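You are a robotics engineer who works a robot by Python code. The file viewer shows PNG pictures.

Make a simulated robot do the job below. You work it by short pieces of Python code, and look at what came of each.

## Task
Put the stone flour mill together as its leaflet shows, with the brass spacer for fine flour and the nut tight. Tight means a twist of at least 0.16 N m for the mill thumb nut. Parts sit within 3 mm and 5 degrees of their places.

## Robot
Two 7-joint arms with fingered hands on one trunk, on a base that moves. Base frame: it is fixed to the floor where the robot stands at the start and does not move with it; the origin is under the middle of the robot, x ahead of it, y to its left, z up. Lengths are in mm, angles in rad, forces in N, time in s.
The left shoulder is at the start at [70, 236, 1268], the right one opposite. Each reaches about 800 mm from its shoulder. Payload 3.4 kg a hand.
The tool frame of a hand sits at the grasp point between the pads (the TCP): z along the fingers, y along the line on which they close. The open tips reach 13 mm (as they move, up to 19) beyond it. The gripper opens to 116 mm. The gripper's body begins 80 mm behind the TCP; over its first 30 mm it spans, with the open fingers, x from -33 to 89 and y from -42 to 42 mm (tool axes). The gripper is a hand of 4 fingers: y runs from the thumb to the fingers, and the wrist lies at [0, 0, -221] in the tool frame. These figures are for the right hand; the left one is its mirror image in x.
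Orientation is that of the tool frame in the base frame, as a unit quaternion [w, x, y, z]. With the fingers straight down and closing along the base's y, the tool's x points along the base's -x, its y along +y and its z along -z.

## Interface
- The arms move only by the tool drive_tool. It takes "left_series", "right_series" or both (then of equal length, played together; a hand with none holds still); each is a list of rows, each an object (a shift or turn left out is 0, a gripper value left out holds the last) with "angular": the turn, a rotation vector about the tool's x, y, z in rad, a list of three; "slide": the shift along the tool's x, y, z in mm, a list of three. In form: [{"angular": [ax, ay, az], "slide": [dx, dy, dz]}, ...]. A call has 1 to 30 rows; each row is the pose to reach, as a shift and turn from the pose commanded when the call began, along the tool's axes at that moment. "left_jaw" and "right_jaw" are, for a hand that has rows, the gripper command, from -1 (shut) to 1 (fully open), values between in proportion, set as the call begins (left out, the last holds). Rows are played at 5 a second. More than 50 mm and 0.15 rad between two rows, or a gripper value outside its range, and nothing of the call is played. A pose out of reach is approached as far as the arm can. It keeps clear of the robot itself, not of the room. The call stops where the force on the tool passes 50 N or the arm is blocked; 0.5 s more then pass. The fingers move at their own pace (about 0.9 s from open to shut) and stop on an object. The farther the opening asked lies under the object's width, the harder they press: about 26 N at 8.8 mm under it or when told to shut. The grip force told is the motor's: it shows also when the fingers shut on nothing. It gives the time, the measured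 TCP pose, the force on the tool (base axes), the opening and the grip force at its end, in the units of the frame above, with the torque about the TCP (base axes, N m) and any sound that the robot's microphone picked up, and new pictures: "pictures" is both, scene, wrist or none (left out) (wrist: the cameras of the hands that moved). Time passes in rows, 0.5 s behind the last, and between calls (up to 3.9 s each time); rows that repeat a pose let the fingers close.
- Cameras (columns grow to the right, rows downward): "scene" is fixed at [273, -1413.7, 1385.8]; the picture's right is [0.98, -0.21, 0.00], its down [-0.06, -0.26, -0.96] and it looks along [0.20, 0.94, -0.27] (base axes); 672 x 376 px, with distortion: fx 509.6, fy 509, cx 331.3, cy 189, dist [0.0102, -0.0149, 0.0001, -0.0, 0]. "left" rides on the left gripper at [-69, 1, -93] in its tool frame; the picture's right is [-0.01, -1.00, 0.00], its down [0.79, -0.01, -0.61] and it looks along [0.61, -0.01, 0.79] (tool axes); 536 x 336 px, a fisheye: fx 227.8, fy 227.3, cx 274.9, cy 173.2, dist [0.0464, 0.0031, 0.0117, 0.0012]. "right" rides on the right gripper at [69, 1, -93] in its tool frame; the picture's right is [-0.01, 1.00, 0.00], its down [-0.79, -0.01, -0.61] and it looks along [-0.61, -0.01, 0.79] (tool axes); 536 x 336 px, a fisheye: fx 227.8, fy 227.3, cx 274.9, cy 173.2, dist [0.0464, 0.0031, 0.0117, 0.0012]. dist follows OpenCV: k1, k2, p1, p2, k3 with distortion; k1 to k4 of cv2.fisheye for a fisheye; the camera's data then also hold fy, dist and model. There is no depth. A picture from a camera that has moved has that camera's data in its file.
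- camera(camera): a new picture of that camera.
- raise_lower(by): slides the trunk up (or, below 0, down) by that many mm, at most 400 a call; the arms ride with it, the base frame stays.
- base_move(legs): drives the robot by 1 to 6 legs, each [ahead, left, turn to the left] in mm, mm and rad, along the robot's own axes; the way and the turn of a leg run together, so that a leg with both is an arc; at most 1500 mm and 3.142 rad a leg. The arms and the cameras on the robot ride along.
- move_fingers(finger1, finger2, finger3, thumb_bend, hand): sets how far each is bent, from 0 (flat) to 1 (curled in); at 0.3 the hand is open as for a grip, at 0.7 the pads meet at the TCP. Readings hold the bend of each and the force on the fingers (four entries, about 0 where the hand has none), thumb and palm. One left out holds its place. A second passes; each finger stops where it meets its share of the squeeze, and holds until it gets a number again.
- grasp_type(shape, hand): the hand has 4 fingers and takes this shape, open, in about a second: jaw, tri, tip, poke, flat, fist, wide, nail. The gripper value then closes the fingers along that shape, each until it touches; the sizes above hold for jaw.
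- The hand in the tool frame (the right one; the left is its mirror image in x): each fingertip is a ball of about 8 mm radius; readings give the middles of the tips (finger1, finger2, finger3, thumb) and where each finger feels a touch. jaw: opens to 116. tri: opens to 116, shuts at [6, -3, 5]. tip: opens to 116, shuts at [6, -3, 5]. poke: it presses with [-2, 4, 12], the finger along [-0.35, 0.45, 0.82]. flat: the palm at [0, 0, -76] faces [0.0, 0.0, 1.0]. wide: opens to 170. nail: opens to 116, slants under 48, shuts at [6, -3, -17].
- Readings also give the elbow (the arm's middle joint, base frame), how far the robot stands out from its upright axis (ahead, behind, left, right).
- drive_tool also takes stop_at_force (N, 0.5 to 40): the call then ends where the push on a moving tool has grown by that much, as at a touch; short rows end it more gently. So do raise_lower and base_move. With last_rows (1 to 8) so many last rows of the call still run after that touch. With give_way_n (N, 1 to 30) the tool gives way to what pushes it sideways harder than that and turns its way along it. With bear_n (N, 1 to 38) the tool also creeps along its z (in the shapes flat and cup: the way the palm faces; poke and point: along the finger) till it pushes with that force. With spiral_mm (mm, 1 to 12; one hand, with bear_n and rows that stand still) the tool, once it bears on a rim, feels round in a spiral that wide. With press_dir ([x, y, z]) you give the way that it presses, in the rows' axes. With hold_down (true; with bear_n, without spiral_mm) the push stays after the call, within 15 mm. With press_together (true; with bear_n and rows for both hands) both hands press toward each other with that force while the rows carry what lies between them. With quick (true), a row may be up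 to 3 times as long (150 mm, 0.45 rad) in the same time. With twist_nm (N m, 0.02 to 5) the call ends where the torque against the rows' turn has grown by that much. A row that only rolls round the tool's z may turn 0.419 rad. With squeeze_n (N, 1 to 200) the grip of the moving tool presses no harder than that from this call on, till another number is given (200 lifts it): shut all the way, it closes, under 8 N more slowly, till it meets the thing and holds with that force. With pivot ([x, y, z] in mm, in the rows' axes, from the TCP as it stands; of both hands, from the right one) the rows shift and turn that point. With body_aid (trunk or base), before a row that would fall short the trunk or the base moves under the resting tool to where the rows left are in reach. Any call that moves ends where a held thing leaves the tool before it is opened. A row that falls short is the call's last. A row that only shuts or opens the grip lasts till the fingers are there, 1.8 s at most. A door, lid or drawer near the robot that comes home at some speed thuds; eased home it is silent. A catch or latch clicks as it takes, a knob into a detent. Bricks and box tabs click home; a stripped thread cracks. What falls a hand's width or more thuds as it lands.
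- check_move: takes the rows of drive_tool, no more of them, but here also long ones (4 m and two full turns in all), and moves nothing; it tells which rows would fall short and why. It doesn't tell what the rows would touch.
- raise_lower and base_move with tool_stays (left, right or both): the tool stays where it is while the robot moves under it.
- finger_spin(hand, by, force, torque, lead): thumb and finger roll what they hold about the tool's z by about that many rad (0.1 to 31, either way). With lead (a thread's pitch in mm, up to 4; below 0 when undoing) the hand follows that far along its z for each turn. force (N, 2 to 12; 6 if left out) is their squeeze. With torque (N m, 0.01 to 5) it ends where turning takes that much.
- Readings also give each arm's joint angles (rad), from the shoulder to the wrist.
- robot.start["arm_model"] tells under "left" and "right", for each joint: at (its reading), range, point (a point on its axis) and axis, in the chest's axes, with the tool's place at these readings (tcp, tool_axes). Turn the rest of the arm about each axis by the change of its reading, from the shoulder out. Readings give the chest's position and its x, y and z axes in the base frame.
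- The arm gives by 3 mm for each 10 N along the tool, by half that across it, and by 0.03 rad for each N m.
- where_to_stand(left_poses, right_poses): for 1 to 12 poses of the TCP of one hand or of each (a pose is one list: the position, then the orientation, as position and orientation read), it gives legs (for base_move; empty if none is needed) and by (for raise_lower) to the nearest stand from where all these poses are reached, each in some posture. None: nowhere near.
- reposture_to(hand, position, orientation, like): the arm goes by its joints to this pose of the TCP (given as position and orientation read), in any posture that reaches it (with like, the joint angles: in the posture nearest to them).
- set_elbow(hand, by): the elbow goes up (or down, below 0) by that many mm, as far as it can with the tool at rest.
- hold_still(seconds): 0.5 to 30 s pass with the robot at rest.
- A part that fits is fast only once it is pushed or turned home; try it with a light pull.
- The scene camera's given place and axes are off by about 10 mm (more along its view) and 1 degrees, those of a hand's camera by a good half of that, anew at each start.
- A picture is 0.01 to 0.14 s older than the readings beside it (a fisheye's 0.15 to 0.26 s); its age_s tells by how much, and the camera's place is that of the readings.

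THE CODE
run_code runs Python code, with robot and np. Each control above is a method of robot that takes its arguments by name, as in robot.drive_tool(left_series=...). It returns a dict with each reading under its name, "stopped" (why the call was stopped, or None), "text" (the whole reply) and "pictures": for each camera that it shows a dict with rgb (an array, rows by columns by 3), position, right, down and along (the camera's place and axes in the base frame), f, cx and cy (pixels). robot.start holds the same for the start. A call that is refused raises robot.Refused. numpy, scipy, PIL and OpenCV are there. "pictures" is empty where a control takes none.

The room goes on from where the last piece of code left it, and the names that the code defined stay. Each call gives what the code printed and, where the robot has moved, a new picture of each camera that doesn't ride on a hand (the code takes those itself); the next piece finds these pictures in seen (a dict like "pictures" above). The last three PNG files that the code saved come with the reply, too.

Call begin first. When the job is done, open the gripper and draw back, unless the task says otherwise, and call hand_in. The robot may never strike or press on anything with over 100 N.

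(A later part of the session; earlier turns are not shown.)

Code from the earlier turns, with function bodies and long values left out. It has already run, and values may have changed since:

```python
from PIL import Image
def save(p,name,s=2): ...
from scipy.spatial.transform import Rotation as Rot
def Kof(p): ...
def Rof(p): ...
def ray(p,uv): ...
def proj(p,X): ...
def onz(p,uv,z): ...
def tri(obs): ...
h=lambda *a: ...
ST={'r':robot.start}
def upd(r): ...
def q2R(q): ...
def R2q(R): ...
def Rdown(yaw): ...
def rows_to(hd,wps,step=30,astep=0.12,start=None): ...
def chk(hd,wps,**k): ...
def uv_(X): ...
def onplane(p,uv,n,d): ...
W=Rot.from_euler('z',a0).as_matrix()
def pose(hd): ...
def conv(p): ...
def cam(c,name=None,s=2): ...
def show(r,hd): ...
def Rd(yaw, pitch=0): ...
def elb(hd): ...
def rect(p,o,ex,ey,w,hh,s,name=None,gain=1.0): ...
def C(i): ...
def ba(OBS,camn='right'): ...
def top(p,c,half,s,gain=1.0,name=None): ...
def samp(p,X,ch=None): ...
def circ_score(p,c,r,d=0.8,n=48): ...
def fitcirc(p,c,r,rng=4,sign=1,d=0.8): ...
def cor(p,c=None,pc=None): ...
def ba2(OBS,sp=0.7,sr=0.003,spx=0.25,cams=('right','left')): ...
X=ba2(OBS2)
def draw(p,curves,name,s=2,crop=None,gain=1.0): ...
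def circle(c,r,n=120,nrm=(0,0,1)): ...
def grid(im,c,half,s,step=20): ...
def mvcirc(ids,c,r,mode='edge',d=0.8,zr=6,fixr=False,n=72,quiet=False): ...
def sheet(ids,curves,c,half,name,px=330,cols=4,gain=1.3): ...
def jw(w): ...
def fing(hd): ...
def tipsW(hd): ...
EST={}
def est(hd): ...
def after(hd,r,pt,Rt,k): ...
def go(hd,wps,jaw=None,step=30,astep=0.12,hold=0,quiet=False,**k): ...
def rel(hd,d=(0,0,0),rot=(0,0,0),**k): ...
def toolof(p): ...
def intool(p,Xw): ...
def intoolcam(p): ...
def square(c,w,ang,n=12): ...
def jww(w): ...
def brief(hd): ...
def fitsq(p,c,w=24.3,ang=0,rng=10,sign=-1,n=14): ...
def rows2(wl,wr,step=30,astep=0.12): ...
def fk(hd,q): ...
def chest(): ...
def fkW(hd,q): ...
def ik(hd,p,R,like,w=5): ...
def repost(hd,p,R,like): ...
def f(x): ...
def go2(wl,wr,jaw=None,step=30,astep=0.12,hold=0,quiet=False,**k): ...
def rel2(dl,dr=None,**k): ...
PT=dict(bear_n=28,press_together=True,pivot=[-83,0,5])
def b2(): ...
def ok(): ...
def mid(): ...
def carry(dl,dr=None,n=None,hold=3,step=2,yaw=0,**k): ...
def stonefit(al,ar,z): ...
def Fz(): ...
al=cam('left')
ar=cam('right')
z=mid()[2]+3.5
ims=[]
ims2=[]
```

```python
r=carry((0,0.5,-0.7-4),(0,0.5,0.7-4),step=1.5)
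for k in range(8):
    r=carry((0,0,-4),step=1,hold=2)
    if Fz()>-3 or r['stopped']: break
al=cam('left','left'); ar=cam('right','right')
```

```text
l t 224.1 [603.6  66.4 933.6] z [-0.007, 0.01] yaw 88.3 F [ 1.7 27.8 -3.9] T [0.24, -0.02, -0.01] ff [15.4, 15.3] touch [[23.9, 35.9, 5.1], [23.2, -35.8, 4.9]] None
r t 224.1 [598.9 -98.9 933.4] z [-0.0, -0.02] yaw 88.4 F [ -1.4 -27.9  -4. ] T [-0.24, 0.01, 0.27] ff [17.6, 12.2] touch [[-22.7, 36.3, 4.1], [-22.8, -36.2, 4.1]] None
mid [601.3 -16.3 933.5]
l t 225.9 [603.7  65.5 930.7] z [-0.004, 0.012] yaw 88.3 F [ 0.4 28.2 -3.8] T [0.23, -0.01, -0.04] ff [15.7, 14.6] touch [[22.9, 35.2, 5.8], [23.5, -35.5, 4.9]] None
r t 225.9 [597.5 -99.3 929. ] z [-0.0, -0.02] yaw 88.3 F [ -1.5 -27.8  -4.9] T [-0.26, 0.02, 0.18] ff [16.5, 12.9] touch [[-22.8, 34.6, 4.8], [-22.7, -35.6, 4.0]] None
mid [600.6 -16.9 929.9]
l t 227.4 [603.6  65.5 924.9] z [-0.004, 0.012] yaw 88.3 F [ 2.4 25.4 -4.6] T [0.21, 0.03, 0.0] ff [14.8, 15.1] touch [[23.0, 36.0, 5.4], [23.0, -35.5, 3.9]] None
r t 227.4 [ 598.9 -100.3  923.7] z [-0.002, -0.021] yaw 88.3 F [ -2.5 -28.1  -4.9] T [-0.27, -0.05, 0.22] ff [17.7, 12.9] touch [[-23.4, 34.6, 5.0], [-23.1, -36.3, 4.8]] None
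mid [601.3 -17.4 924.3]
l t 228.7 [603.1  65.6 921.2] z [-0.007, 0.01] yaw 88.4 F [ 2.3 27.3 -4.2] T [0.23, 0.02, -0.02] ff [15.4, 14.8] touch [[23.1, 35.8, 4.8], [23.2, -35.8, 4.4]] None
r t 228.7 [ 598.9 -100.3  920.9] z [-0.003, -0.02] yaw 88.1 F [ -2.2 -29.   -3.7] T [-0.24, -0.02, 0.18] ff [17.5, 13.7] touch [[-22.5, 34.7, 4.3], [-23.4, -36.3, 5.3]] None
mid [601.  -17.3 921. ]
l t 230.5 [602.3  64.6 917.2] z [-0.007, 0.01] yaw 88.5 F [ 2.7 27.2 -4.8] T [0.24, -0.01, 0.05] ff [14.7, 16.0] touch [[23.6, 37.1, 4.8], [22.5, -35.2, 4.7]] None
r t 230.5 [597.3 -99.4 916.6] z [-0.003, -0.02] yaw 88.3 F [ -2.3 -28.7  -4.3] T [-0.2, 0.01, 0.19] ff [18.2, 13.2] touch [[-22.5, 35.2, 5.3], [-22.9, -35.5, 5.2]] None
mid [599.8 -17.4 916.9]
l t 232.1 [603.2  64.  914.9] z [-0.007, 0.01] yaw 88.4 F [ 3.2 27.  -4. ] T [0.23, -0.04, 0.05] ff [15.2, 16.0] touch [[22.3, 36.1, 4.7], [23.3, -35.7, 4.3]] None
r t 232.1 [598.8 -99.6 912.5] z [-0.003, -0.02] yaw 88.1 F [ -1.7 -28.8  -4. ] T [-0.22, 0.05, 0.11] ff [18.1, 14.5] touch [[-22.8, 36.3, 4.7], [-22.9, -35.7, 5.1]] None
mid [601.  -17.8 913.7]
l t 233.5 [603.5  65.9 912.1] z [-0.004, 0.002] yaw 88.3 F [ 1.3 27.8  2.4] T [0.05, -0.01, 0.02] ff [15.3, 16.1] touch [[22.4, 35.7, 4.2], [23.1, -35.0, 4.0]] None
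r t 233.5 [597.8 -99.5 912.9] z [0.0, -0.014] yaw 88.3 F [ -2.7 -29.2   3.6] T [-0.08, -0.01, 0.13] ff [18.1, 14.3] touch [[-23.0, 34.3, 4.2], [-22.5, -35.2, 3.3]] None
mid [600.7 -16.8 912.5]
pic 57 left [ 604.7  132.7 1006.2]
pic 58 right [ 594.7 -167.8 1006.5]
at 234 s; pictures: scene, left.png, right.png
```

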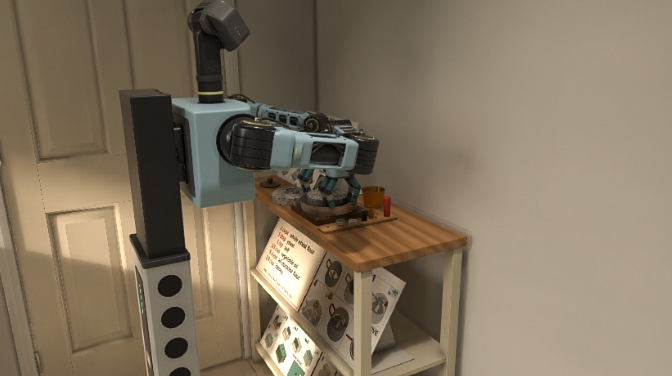

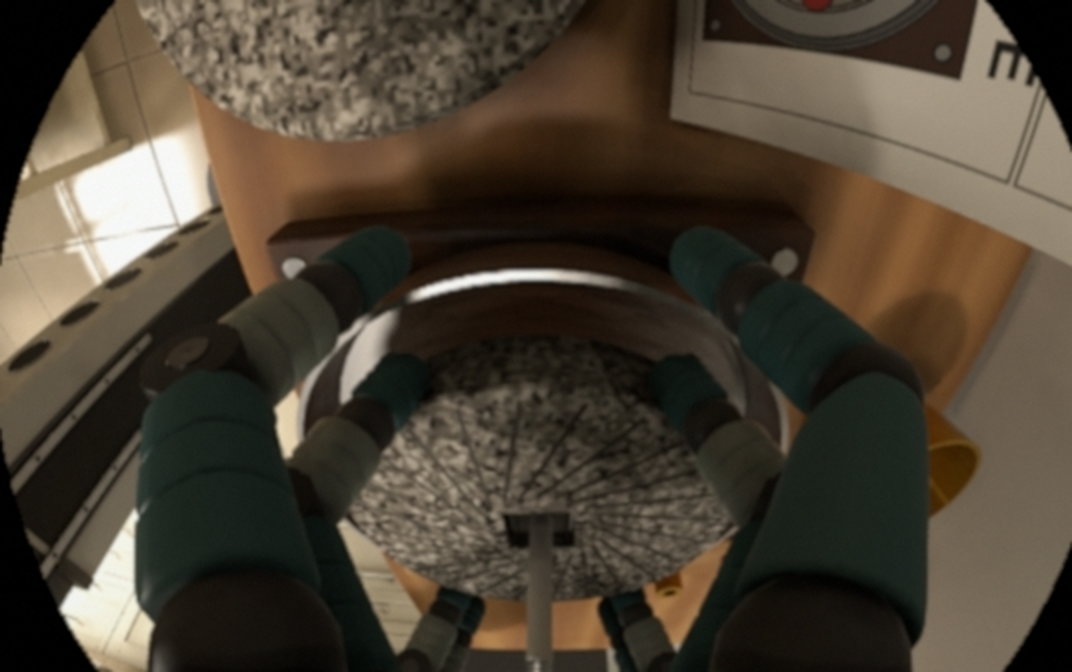

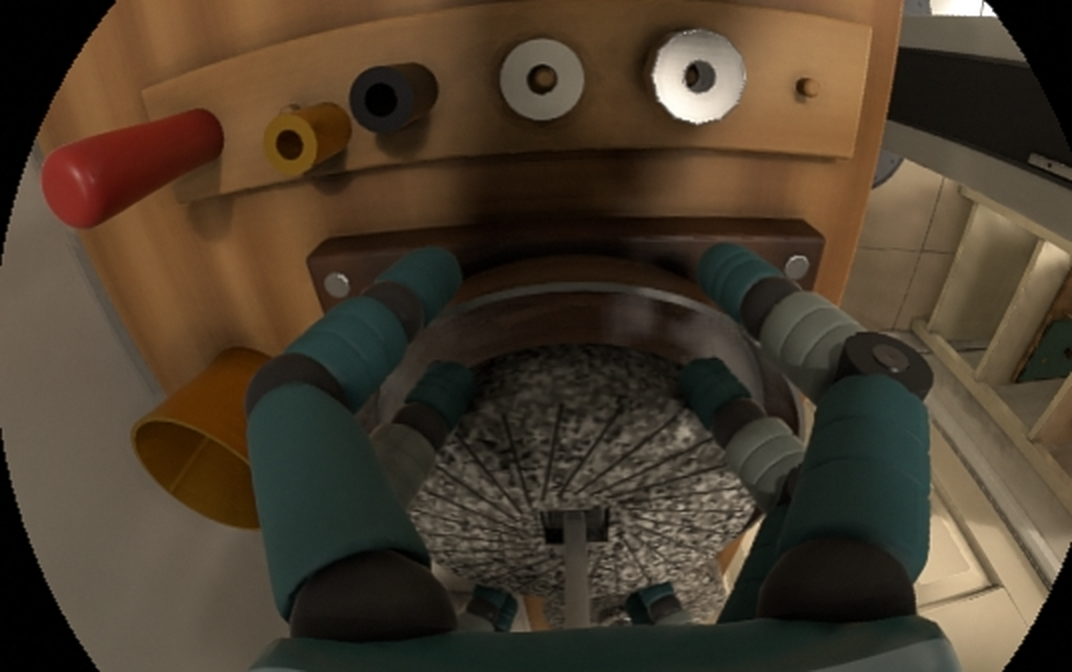

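```python
r=carry((0,10,1),(0,-10,1),step=1.5,bear_n=None,press_together=None,pivot=None)
r=carry((0,0,30),(0,0,30),step=6,hold=1,bear_n=None,press_together=None,pivot=None)
go2(([600,75,1020],Rd(90)),([600,-110,1020],Rd(90)),quiet=True)
go('left',[([560,180,1100],Rd(90))],jaw=1)
V=[]
go('right',[([600,-60,1000],Rd(90))],jaw=1,hold=2); V.append(cam('right'))
go('right',[([600,-20,1000],Rd(180))],hold=2); V.append(cam('right'))
go('right',[([590,-17,1000],Rd(250))],hold=2); V.append(cam('right'))
print([v['id'] for v in V])
c0=np.array([600.1,-16.5,914])
sheet([cor(v) for v in V],[circle(c0,70),square(c0,24.5,0),square([600.1,-16.5,908],22,0),circle([600.1,-16.5,898],94)],c0,110,'s1',500,3,1.2)
sheet([cor(v) for v in V],[square(c0,24.5,0),square([600.1,-16.5,908],22,0),circle([600.1,-16.5,973.5],4,20)],c0+[0,0,20],40,'s2',500,3,1.2);
```

```text
l t 236.1 [603.5  69.  912.7] z [-0.002, -0.001] yaw 88.3 F [ 2.6  5.  -0.9] T [0.01, 0.01, 0.09] ff [2.2, 4.2] touch [[23.4, 30.7, 3.9], [24.4, -31.1, 4.0]] None
r t 236.1 [ 598.  -103.5  912.7] z [-0.001, -0.006] yaw 88.0 F [-0.3 -6.1 -0.9] T [-0.05, 0.08, -0.02] ff [3.2, 3.6] touch [[-23.7, 31.4, 4.5], [-23.7, -31.8, 4.6]] None
mid [600.7 -17.3 912.7]
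l t 238.7 [601.6  64.3 942.1] z [-0.003, -0.007] yaw 88.0 F [0.3 0.5 0.2] T [0.01, 0.02, 0.01] ff [0.0, 0.0] touch [] None
r t 238.7 [ 596.3 -103.2  942.3] z [-0.002, -0.001] yaw 88.1 F [-0.5  0.4 -0.2] T [0.02, 0.02, -0.02] ff [0.1, 0.1] touch [] None
mid [598.9 -19.5 942.2]
left t 241.4 stop: None pos [ 561.2  179.2 1099.2] z [0.004, 0.005, -1.0] yaw 89.8 F [-0.2  0.1  0. ] T [0.03, 0.0, 0.0] w 115.5 ff 0.1 J [1.84, 1.28, -1.42, 1.89, -1.36, 1.93, 0.65]
   > left joints allow a turn about the tool's z of: [3.665, -2.269]
right t 242.8 stop: None pos [ 602.4  -60.4 1001.1] z [0.001, -0.002, -1.0] yaw 89.8 F [ 0.6  1.2 -0.7] T [-0.02, -0.02, 0.02] w 116.0 ff 0.0 J [1.55, -0.11, -1.38, 1.18, -1.67, 1.74, 1.28]
   > right joints allow a turn about the tool's z of: [1.745, -4.189]
right t 246.1 stop: None pos [600.2 -19.7 999.3] z [0.002, -0.0, -1.0] yaw 179.9 F [-0.6 -0.2  0.2] T [0.03, 0.01, 0.0] w 116.0 ff 0.0 J [1.6, -0.28, -1.43, 0.96, -1.63, 1.69, -0.33]
   > right joints allow a turn about the tool's z of: [3.316, -2.618]
right t 249.0 stop: None pos [ 588.5  -17.2 1001. ] z [0.001, -0.002, -1.0] yaw -109.8 F [-0.5 -0.3  0.2] T [-0.01, -0.02, 0.02] w 116.0 ff 0.1 J [1.61, -0.27, -1.45, 1.01, -1.6, 1.68, -1.52]
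   > right joints allow a turn about the tool's z of: [4.538, -1.396]
[59, 60, 61]
at 249 s; pictures: scene, s1.png, s2.png
```

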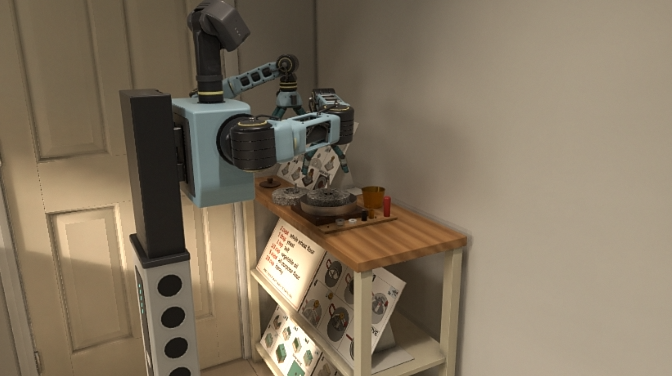

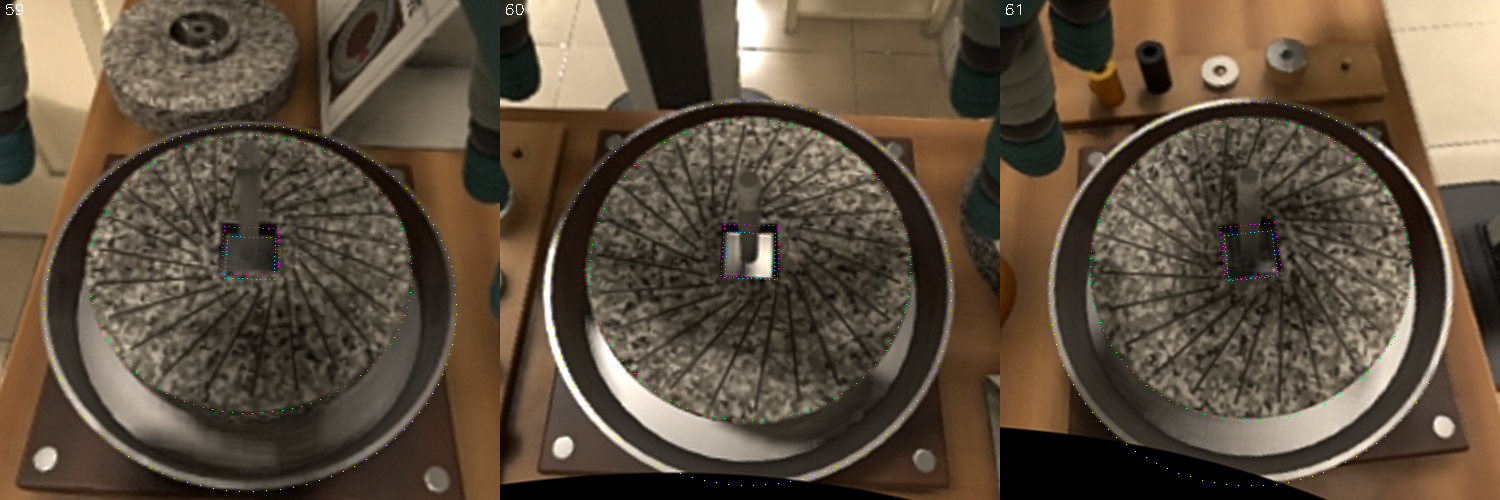

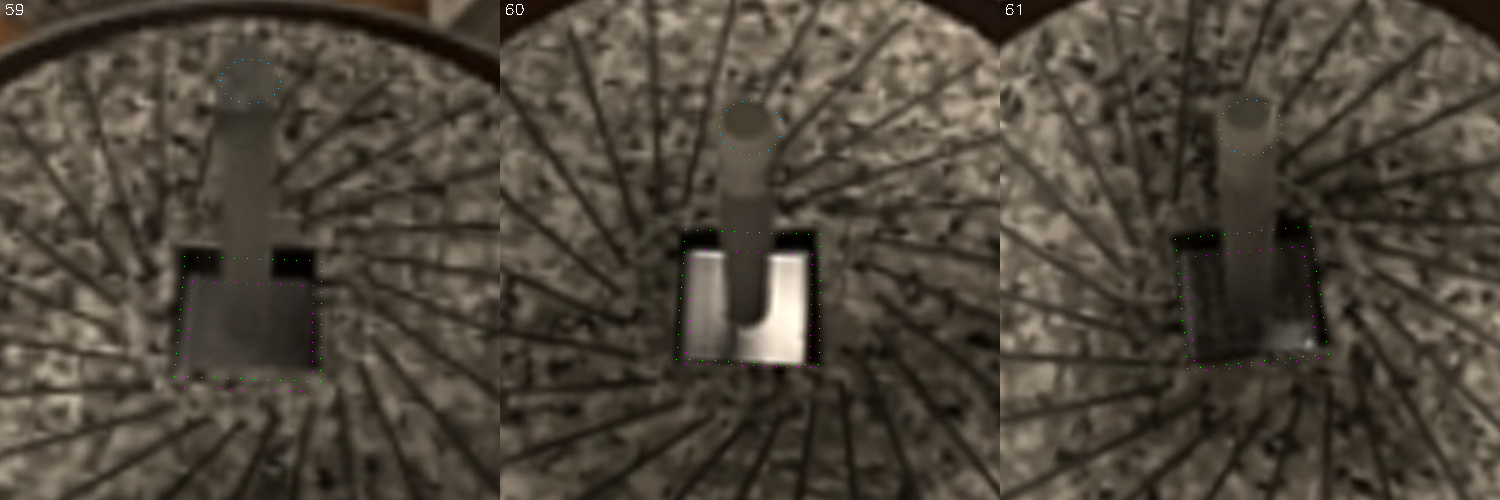

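```python
go('right',[([620,-120,1040],Rd(215)),([650,-200,1020],Rd(180))],quiet=True)
ims=[]
for shp in('tri','tip','nail'):
    r=upd(robot.grasp_type(shape=shp,hand='right')); print(shp,r['right_grip_width'],r['right_fingertips'])
    for w in(45,20):
        r=rel('right',(0,0,0),jaw=jw(w),hold=3,quiet=True); print('  ',w,r['right_grip_width'],r['right_fingertips']); ims.append(cam('right')['rgb'][60:336,100:460])
im=np.vstack([np.hstack(ims[0::2]),np.hstack(ims[1::2])]); Image.fromarray(im).resize((1500,767),Image.LANCZOS).save('d.png')
```

```text
tri 116.0 [[19.0, 66.3, 4.8], [-19.0, 65.7, 4.5], [-18.9, -65.6, 5.3], [17.7, -66.4, 5.9]]
   45 45.1 [[18.4, 29.6, 4.3], [-19.1, 30.2, 4.3], [-18.5, -29.3, 4.2], [17.9, -29.5, 4.4]]
   20 21.2 [[18.5, 18.5, 4.2], [-19.4, 18.4, 4.0], [-18.8, -18.4, 4.6], [17.8, -18.1, 3.9]]
tip 116.0 [[19.3, 63.7, 5.9], [-18.8, 64.1, 5.4], [-19.0, -64.5, 6.0], [17.7, -65.3, 5.7]]
   45 45.0 [[19.2, 31.3, 4.4], [-18.7, 31.4, 5.2], [-19.4, -29.7, 5.3], [17.8, -30.6, 4.3]]
   20 19.6 [[18.8, 17.7, 4.8], [-18.7, 16.8, 4.9], [-19.6, -18.2, 4.2], [17.7, -17.8, 5.5]]
nail 115.6 [[19.6, 65.7, 5.1], [-18.7, 64.5, 4.7], [-19.5, -63.5, 5.7], [18.5, -66.3, 4.5]]
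   45 44.4 [[18.5, 26.8, -15.3], [-19.3, 28.5, -14.8], [-18.7, -27.1, -15.7], [18.5, -28.7, -13.6]]
   20 20.3 [[18.6, 18.4, -16.8], [-18.9, 18.0, -17.4], [-18.8, -18.0, -17.3], [19.7, -18.5, -16.8]]
at 266 s; pictures: scene, d.png
```

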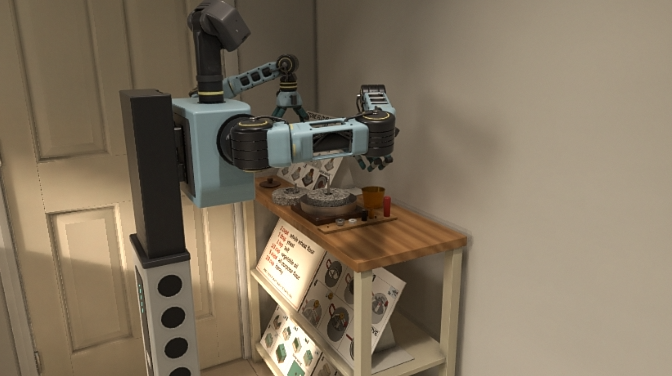

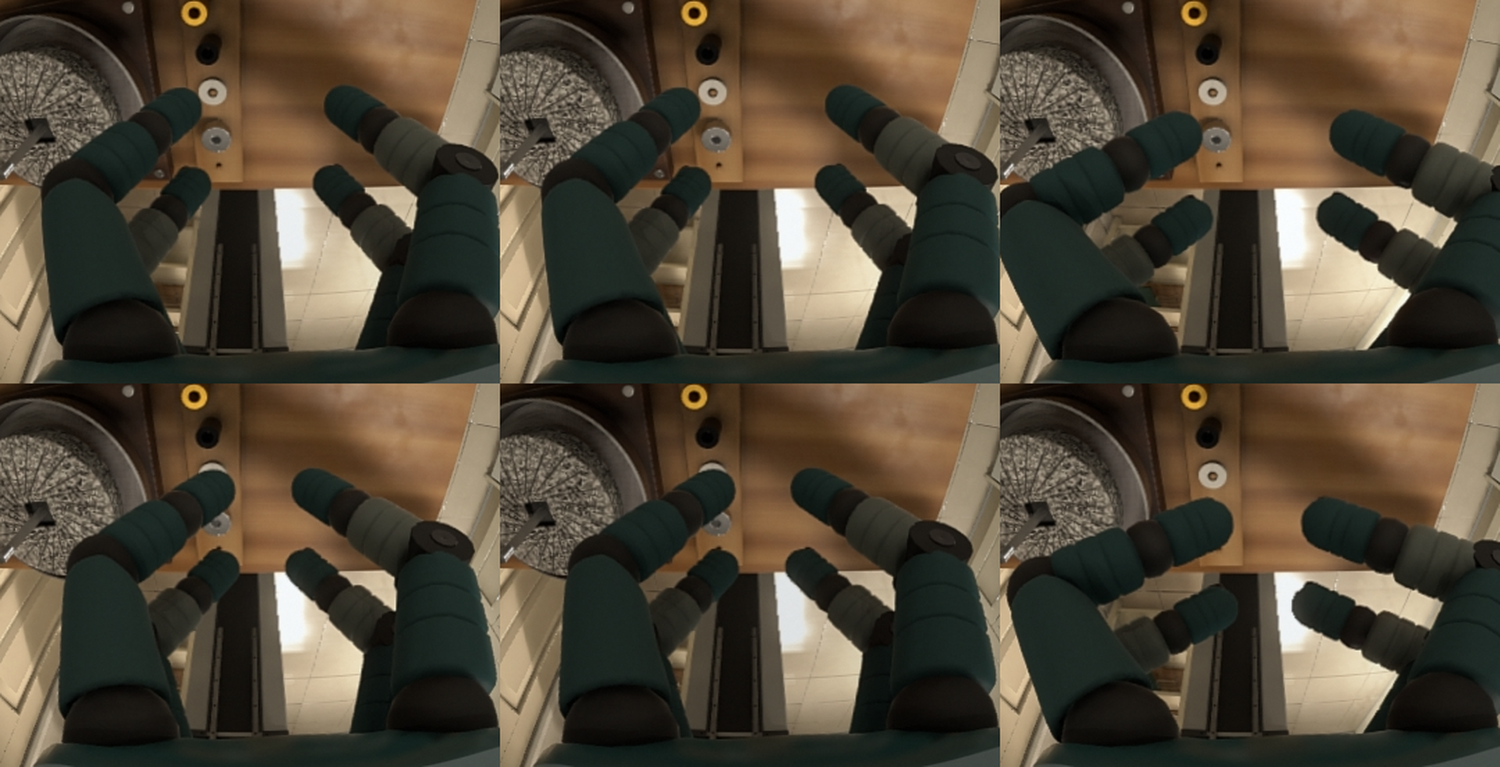

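```python
r=upd(robot.grasp_type(shape='jaw',hand='right'))
go('right',[([650,-260,1020],Rd(180))],quiet=True)
r=upd(robot.base_move(legs=[[0,85,0]])); EST.clear()
xy=r['robot x, y, heading']; print(W.T@np.array([xy[0],xy[1],0]),xy[2],r['stands out']); show(r,'right')
V=[]
go('right',[([700,-190,980],Rd(180))],hold=2); V.append(cam('right'))
go('right',[([690,-190,980],Rd(100))],hold=2); V.append(cam('right'))
go('right',[([690,-160,975],Rd(15))],hold=2); V.append(cam('right'))
print([v['id'] for v in V])
ps=[cor(v) for v in V]
br=mvcirc(ps,X['brass'],4.5,'dark',0.6,zr=1); bro=mvcirc(ps,br[:3],9,'edge',0.6,zr=0)
wa=mvcirc(ps,X['wash'],12.3,'bright',0.6,zr=1); wai=mvcirc(ps,wa[:3],4.5,'dark',0.6,zr=0)
sheet(ps+[C(52),C(58),C(29)],[circle(br[:3],br[3],20),circle(bro[:3],bro[3],30),circle([br[0],br[1],856],9,30),circle([735,-163,925],11,30),circle([735,-163,856],9,30)],[700,-160,890],60,'s1',480,3,1.2);
```

```text
[144.7 -82.8   0. ] 0.297 [598.0, 263.0, 559.0, 404.0]
right t 270.1 stop: None pos [ 647.8 -173.9 1020.8] z [-0.001, -0.008, -1.0] yaw 179.8 F [-0.4  1.2  0.3] T [0.0, 0.01, -0.01] w 115.4 ff 0.0 J [1.58, 0.49, -1.39, 1.53, -1.57, 1.76, -0.52]
right t 271.2 stop: None pos [ 699.8 -192.5  979. ] z [-0.0, -0.002, -1.0] yaw 179.8 F [-0.6 -0.6  0.5] T [-0.0, 0.02, 0.02] w 115.4 ff 0.0 J [1.53, 0.42, -1.44, 1.28, -1.64, 1.68, -0.71]
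   > right joints allow a turn about the tool's z of: [3.665, -2.269]
right t 274.2 stop: None pos [ 690.2 -190.4  980.1] z [0.0, 0.006, -1.0] yaw 100.1 F [-0.3 -0.6 -0.1] T [0.01, 0.01, -0.03] w 115.4 ff 0.1 J [1.51, 0.44, -1.4, 1.34, -1.65, 1.7, 0.71]
   > right joints allow a turn about the tool's z of: [2.269, -3.665]
right t 277.5 stop: None pos [ 689.2 -160.1  974.9] z [0.0, 0.002, -1.0] yaw 15.2 F [-0.4  0.2  0.8] T [-0.01, -0.02, -0.01] w 115.4 ff 0.1 J [1.49, 0.35, -1.38, 1.29, -1.7, 1.7, 2.23]
   > right joints allow a turn about the tool's z of: [0.698, -5.236]
[68, 69, 70]
circ [ 677.4 -154.2  882.5    4.2] -0.603
circ [ 677.8 -154.8  882.5    9.3] -0.598
circ [ 604.2 -161.3  869.5   12.1] -0.45
circ [ 604.1 -161.4  869.5    4.1] -0.598
at 277 s; pictures: scene, s1.png
```

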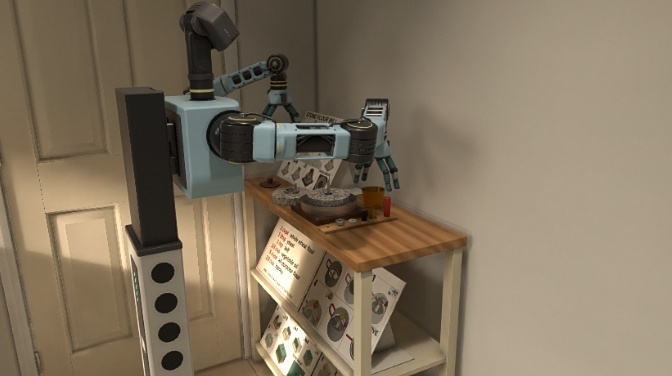

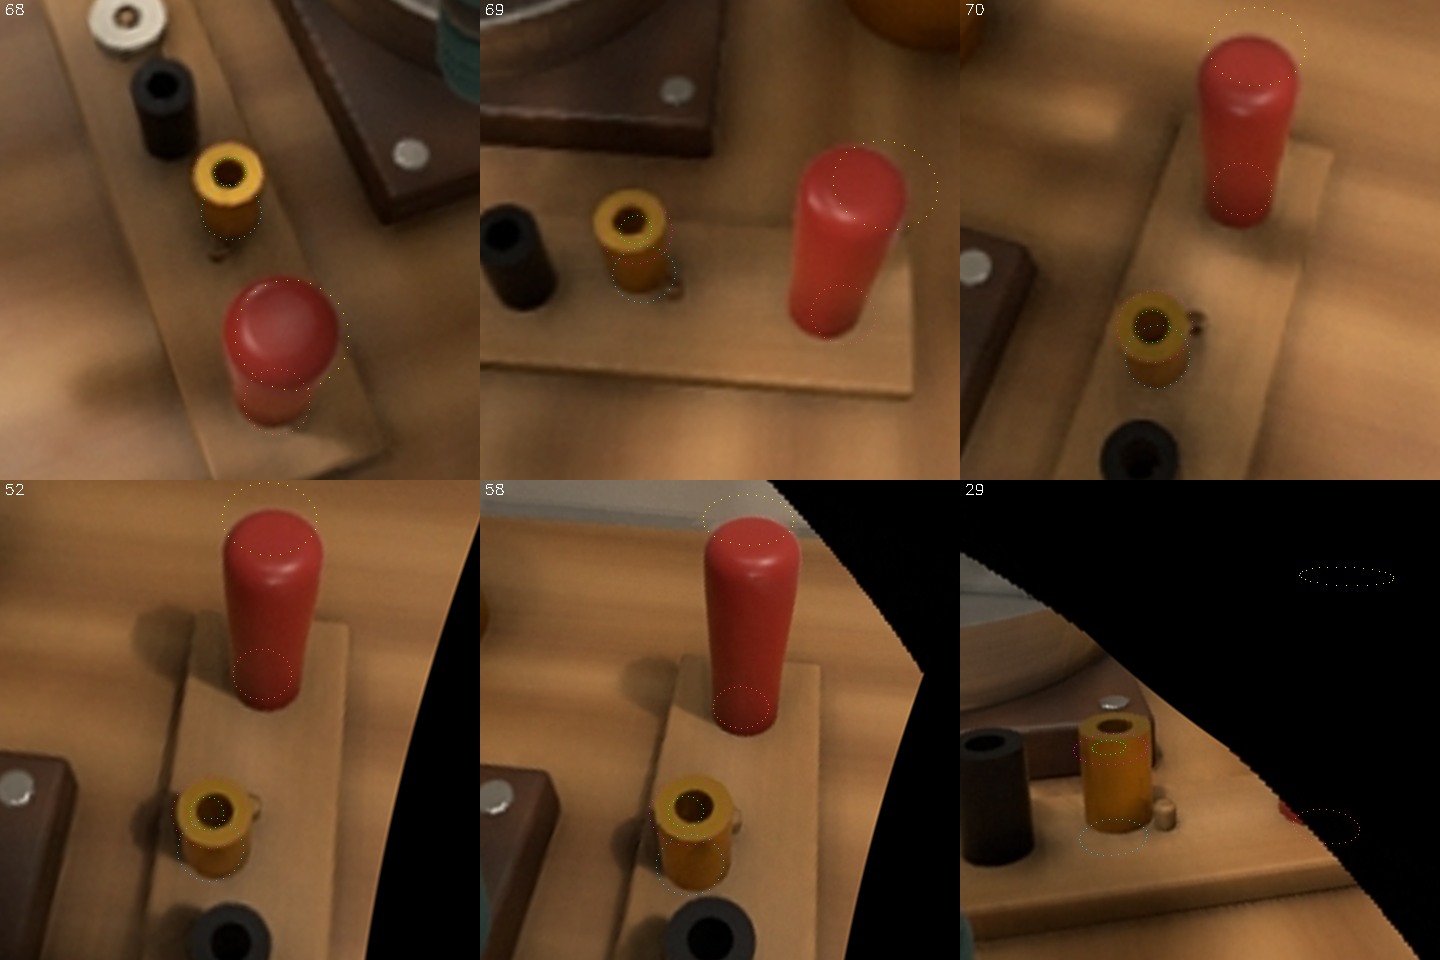

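```python
def mf(hd,**k):
    r=upd(robot.move_fingers(hand=hd,**k)); fing(hd); print('w',r[hd+'_grip_width'],'ff',r[hd+'_finger_force'],r['stopped']); return r
go('right',[([696.2,-154.9,960],Rd(0))],quiet=True)
mf('right',finger1=0.58,thumb_bend=0.58,finger2=0.3,finger3=0.3)
go('right',[([696.2,-154.9,908],Rd(0))],step=12,hold=2,stop_at_force=4); fing('right')
a=cam('right'); p=cor(a); t,R=toolof(a); print(t)
br=mvcirc([p],[677.3,-154.9,886],9,'edge',0.6,zr=0); print('in tool',intool(a,br[:3]))
draw(p,[circle(br[:3],br[3],40)]+[circle([x[0],x[1],879],8,30) for x in tipsW('right')],'d',3,(100,40,460,300));
```

```text
bend [0.5, 0.3, 0.3, 0.58] ff [0.1, 0.0, 0.0, 0.0, 0.0, 0.0] tips [[18.8, 35.8, 8.3], [-18.4, 65.8, 4.9], [-18.2, -66.3, 5.4], [18.7, -27.8, 4.5]] {}
w 47.6 ff 0.1 None
right t 282.6 stop: None pos [ 696.1 -155.6  907.1] z [0.0, 0.002, -1.0] yaw 0.0 F [-0.7 -0.4 -0.3] T [-0.04, -0.01, 0.02] w 39.2 ff 0.1 J [1.38, 0.32, -1.43, 1.23, -1.77, 1.58, 2.47]
   > right joints allow a turn about the tool's z of: [0.524, -5.411]
bend [0.57, 0.3, 0.3, 0.58] ff [0.0, 0.1, 0.1, 0.0, 0.1, 0.1] tips [[18.6, 26.8, 4.9], [-18.4, 65.8, 4.9], [-18.2, -66.3, 5.4], [18.7, -27.8, 4.5]] {}
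[ 694.5 -154.9  907.4]
circ [ 675.1 -154.2  886.     4.4] -0.969
in tool [19.5  0.7 21.4]
at 283 s; pictures: scene, d.png
```

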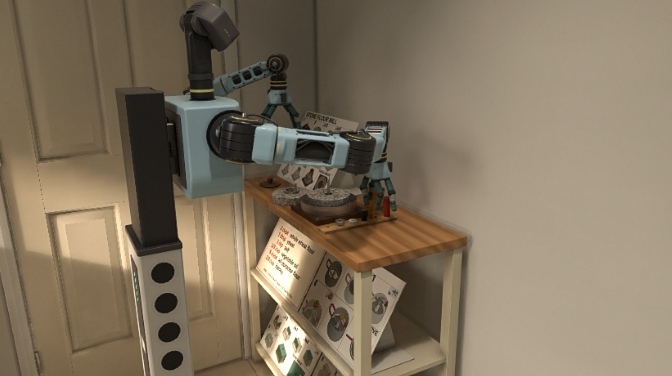

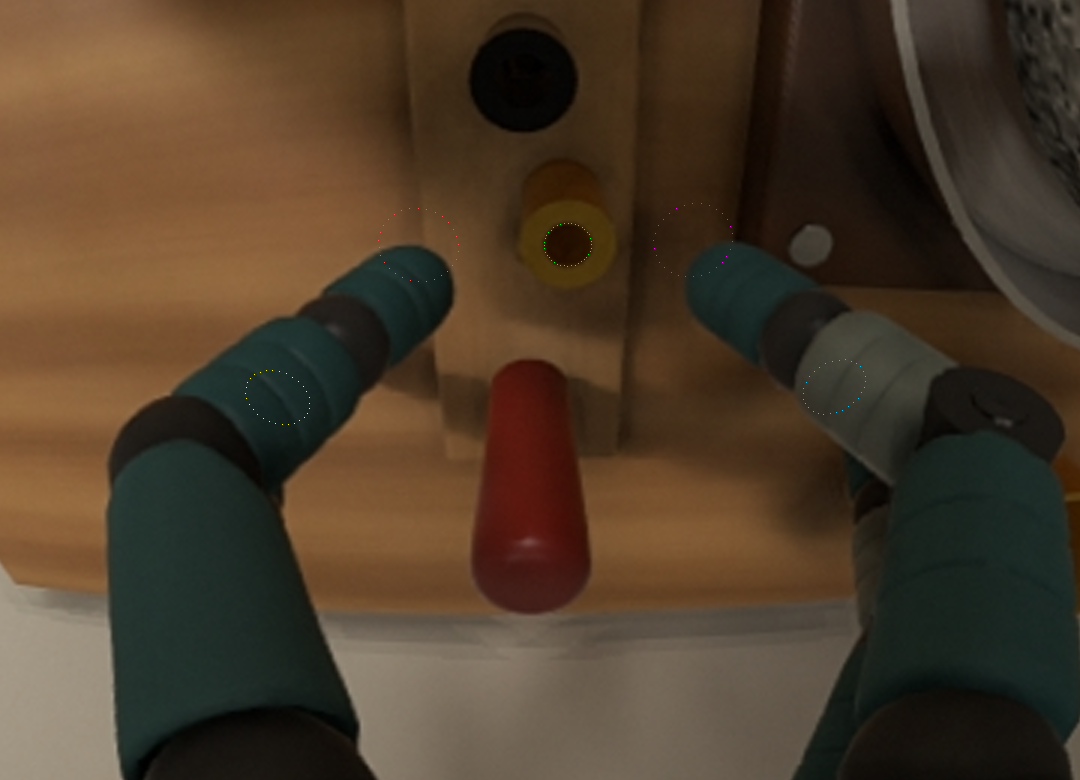

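```python
rel('right',(-0.3,0.6,-23.5),step=5,stop_at_force=4,hold=1)
a=cam('right'); p=cor(a); t,R=toolof(a)
br=mvcirc([p],[676.3,-154.9,886],4.4,'dark',0.6,zr=1,fixr=True); print('in tool',intool(a,br[:3]))
mf('right',finger1=0.63,thumb_bend=0.63)
a=cam('right'); p=cor(a)
draw(p,[circle(br[:3],br[3],40)],'d',4,(180,60,400,240),1.4);
```

```text
right t 284.1 stop: None pos [ 696.2 -155.3  885.1] z [0.0, 0.002, -1.0] yaw 0.0 F [-0.6  0.3  0. ] T [-0.07, -0.02, 0.03] w 39.2 ff 0.0 J [1.35, 0.31, -1.44, 1.21, -1.79, 1.54, 2.46]
   > right joints allow a turn about the tool's z of: [0.524, -5.411]
circ [ 676.6 -154.1  885.5    4.4] -0.815
in tool [19.4  0.2  0.2]
bend [0.63, 0.3, 0.3, 0.64] ff [0.0, 0.0, 0.0, 0.0, 0.0, 0.0] tips [[18.7, 18.3, 5.0], [-18.4, 65.8, 4.9], [-18.2, -66.3, 5.4], [20.0, -18.0, 4.7]] {}
w 21.4 ff 0.1 None
at 285 s; pictures: scene, d.png
```

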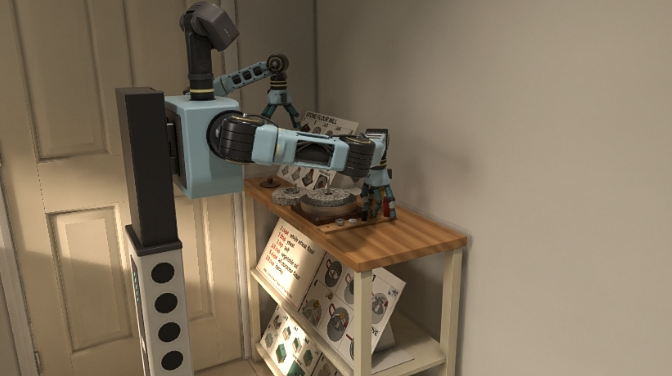

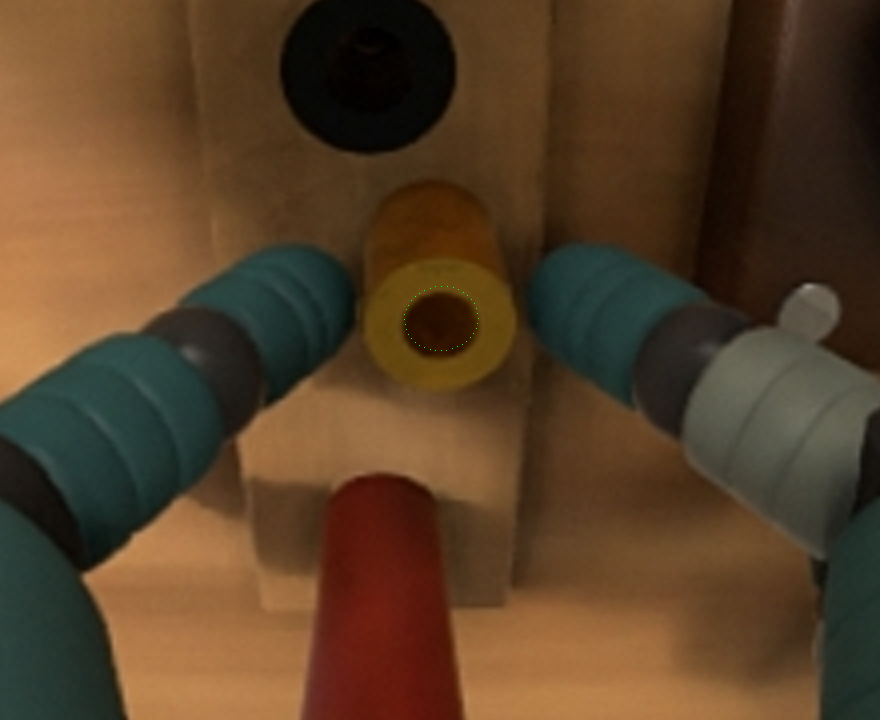

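```python
rel('right',(0,0,-3),step=1.5,hold=1)
mf('right',finger1=0.675,thumb_bend=0.675)
rel('right',(0,0,20),step=4,hold=1); fing('right')
rel('right',(0,0,50),step=12,hold=1); fing('right')
a=cam('right'); q=intoolcam(a)
b1=mvcirc([q],[19,0,2.5],4.4,'dark',0.6,zr=0,fixr=True); b2_=mvcirc([q],b1[:3],9,'bright',0.6,zr=1,fixr=True)
draw(q,[circle(b1[:3],4.4,40),circle(b2_[:3],9,40),circle(b2_[:3]-[0,0,27],9,40)],'d',5,(200,80,380,220),1.4);
```

```text
right t 285.8 stop: None pos [ 695.8 -154.2  880.5] z [0.0, 0.002, -1.0] yaw 0.0 F [-0.1  0.3  0.7] T [0.01, -0.0, 0.0] w 21.4 ff 0.1 J [1.34, 0.31, -1.45, 1.2, -1.8, 1.53, 2.46]
   > right joints allow a turn about the tool's z of: [0.524, -5.411]
bend [0.63, 0.3, 0.3, 0.66] ff [9.4, 0.1, 0.0, 0.0, 9.3, 0.0] tips [[19.2, 17.5, 7.0], [-18.4, 65.8, 4.9], [-18.2, -66.3, 5.4], [19.0, -12.8, 3.1]] {'right_touch': [[17.9, 11.3, 5.2], None, None, [18.4, -5.6, 3.5]]}
w 13.5 ff 9.3 None
right t 288.5 stop: None pos [ 696.6 -154.5  900.8] z [0.002, 0.002, -1.0] yaw 0.0 F [ 0.1 -0.1 -0.1] T [0.02, 0.02, 0.0] w 13.6 ff 8.5 J [1.37, 0.32, -1.43, 1.22, -1.78, 1.57, 2.47]
   > right joints allow a turn about the tool's z of: [0.524, -5.411]
bend [0.63, 0.3, 0.3, 0.66] ff [9.0, 0.1, 0.0, 0.0, 8.8, 0.1] tips [[19.2, 17.5, 7.0], [-18.4, 65.8, 4.9], [-18.2, -66.3, 5.4], [18.9, -10.9, 2.8]] {'right_touch': [[18.6, 12.9, 6.4], None, None, [18.6, -5.9, 3.9]]}
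right t 289.9 stop: None pos [ 695.2 -154.3  951.2] z [0.002, 0.002, -1.0] yaw 0.0 F [ 0.2  0.3 -0.9] T [-0.03, -0.02, 0.02] w 13.6 ff 9.4 J [1.45, 0.33, -1.39, 1.25, -1.73, 1.66, 2.48]
   > right joints allow a turn about the tool's z of: [0.524, -5.411]
bend [0.63, 0.3, 0.3, 0.66] ff [8.9, 0.0, 0.0, 0.0, 8.8, 0.0] tips [[19.2, 17.5, 7.0], [-18.4, 65.8, 4.9], [-18.2, -66.3, 5.4], [18.9, -10.9, 2.8]] {'right_touch': [[18.1, 11.6, 6.5], None, None, [18.9, -6.1, 4.3]]}
circ [21.4  6.6  2.5  4.4] -0.361
circ [21.   7.5  6.3  9. ] -0.246
at 290 s; pictures: scene, d.png
```

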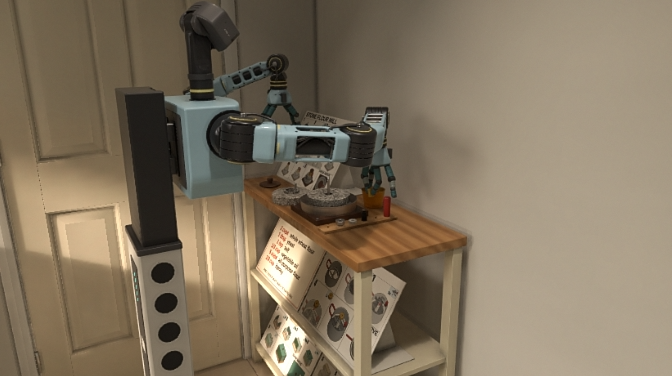

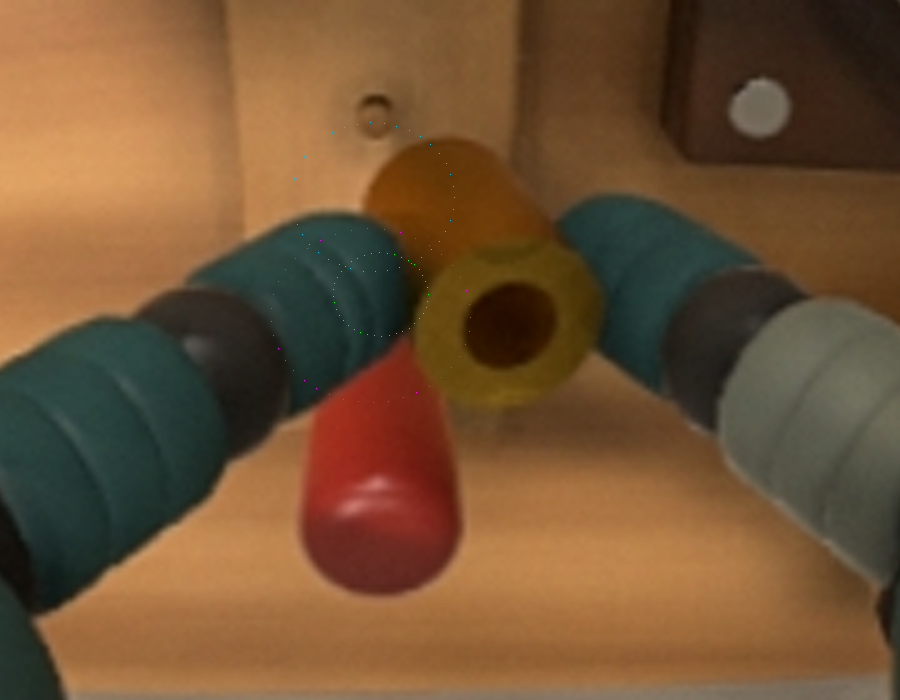

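```python
go('right',[([696,-270,950],Rd(0))],step=20,quiet=True)
# tilt so that the spacer stands upright: its top leans to +y(tool)=+v
Rt=Rot.from_euler('x',9,degrees=True).as_matrix()@Rd(0)
go('right',[([696,-280,895],Rt)],step=10,astep=0.04)
rel('right',(0,0,-22),step=1.5,stop_at_force=1.8); fing('right')
a=cam('right','d')
```

```text
right t 294.1 stop: None pos [ 696.9 -278.5  894.3] z [0.005, 0.155, -0.988] yaw -0.0 F [ 0.8  0.3 -0.6] T [0.01, -0.06, 0.02] w 13.5 ff 9.3 J [1.28, 0.72, -1.33, 1.39, -1.67, 1.48, 2.21]
   > right joints allow a turn about the tool's z of: [0.698, -5.061]
right t 297.6 stop: None pos [ 696.9 -280.   873.2] z [0.005, 0.155, -0.988] yaw -0.0 F [-0.5  0.5  0.4] T [-0.02, -0.0, 0.03] w 13.5 ff 8.9 J [1.25, 0.7, -1.34, 1.36, -1.69, 1.44, 2.2]
   > right joints allow a turn about the tool's z of: [0.698, -5.061]
bend [0.63, 0.3, 0.3, 0.66] ff [8.9, 0.1, 0.1, 0.0, 8.7, 0.0] tips [[19.2, 17.5, 7.0], [-18.4, 65.8, 4.9], [-18.2, -66.3, 5.4], [18.9, -10.9, 2.8]] {'right_touch': [[17.7, 11.4, 6.4], None, None, [19.6, -5.4, 5.0]]}
pic 75 right [ 627.  -293.9  965.1]
at 298 s; pictures: scene, d.png
```

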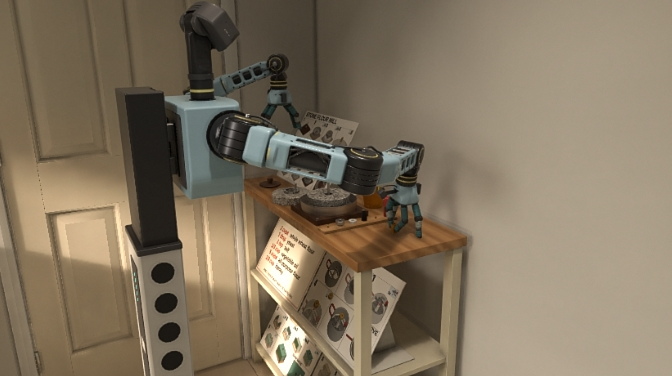

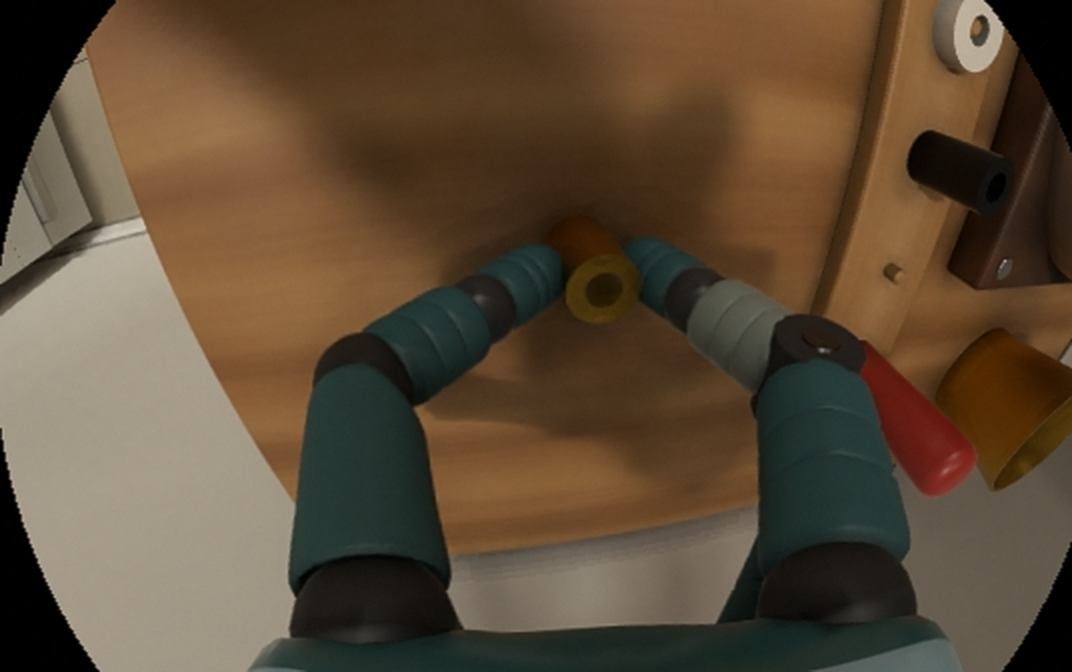

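```python
rel('right',(0,0,-4),step=0.7,stop_at_force=1.8); fing('right')
mf('right',finger1=0.58,thumb_bend=0.58)
rel('right',(0,0,22),step=5,quiet=True)
go('right',[([696.5,-279,900],Rd(0))],jaw=jw(36),hold=4,astep=0.04); fing('right')
a=cam('right'); p=cor(a); t,R=toolof(a); print(t)
br=mvcirc([p],[677.3,-277,876.5],4.4,'dark',0.6,zr=0,fixr=True); print('in tool',intool(a,br[:3]))
draw(p,[circle(br[:3],br[3],40),circle(br[:3],9,40),circle(br[:3]-[0,0,27],9,40)],'d',4,(180,60,400,240),1.4);
```

```text
right t 299.1 stop: stopped in row 5 (right hand): the force on the tool changed by as much as was asked; the commanded pose now lies on the row's line, as far along as the tool got pos [ 695.6 -279.1  872.1] z [-0.005, 0.158, -0.987] yaw -0.1 F [-0.9 -0.6 -0.5] T [-0.02, -0.02, -0.02] w 13.9 ff 7.8 J [1.25, 0.7, -1.34, 1.36, -1.68, 1.44, 2.2]
   > right joints allow a turn about the tool's z of: [0.698, -5.061]
   > stopped in row 5 (right hand): the force on the tool changed by as much as was asked; the commanded pose now lies on the row's line, as far along as the tool got
bend [0.66, 0.3, 0.31, 0.68] ff [7.0, 0.0, 0.4, 0.0, 7.2, 0.0] tips [[19.2, 14.9, 4.9], [-18.4, 65.8, 4.9], [-19.6, -64.9, 3.7], [19.7, -15.7, 6.4]] {'right_touch': [[17.9, 8.2, 4.8], None, [-19.3, -66.1, 11.1], [18.6, -10.7, 7.2]]}
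bend [0.58, 0.3, 0.26, 0.56] ff [0.0, 0.0, 0.0, 0.1, 0.0, 0.0] tips [[18.8, 25.9, 6.4], [-18.4, 65.8, 4.9], [-19.2, -70.4, 1.5], [19.0, -31.9, 6.3]] {}
w 42.3 ff 0.0 None
right t 303.8 stop: None pos [ 695.7 -279.5  899.9] z [0.008, 0.003, -1.0] yaw 0.1 F [-0.2  0.1  0.4] T [0.04, 0.03, 0.01] w 35.1 ff 0.0 J [1.34, 0.65, -1.39, 1.39, -1.77, 1.57, 2.3]
   > right joints allow a turn about the tool's z of: [0.698, -5.236]
bend [0.58, 0.58, 0.57, 0.58] ff [0.0, 0.1, 0.1, 0.0, 0.0, 0.0] tips [[18.6, 25.1, 4.6], [-19.1, 26.7, 4.5], [-19.4, -26.2, 5.2], [18.8, -26.1, 5.1]] {}
[ 694.9 -278.8  901.4]
circ [ 674.2 -278.9  876.5    4.4] -0.211
in tool [20.8 -0.  24.8]
at 304 s; pictures: scene, d.png
```

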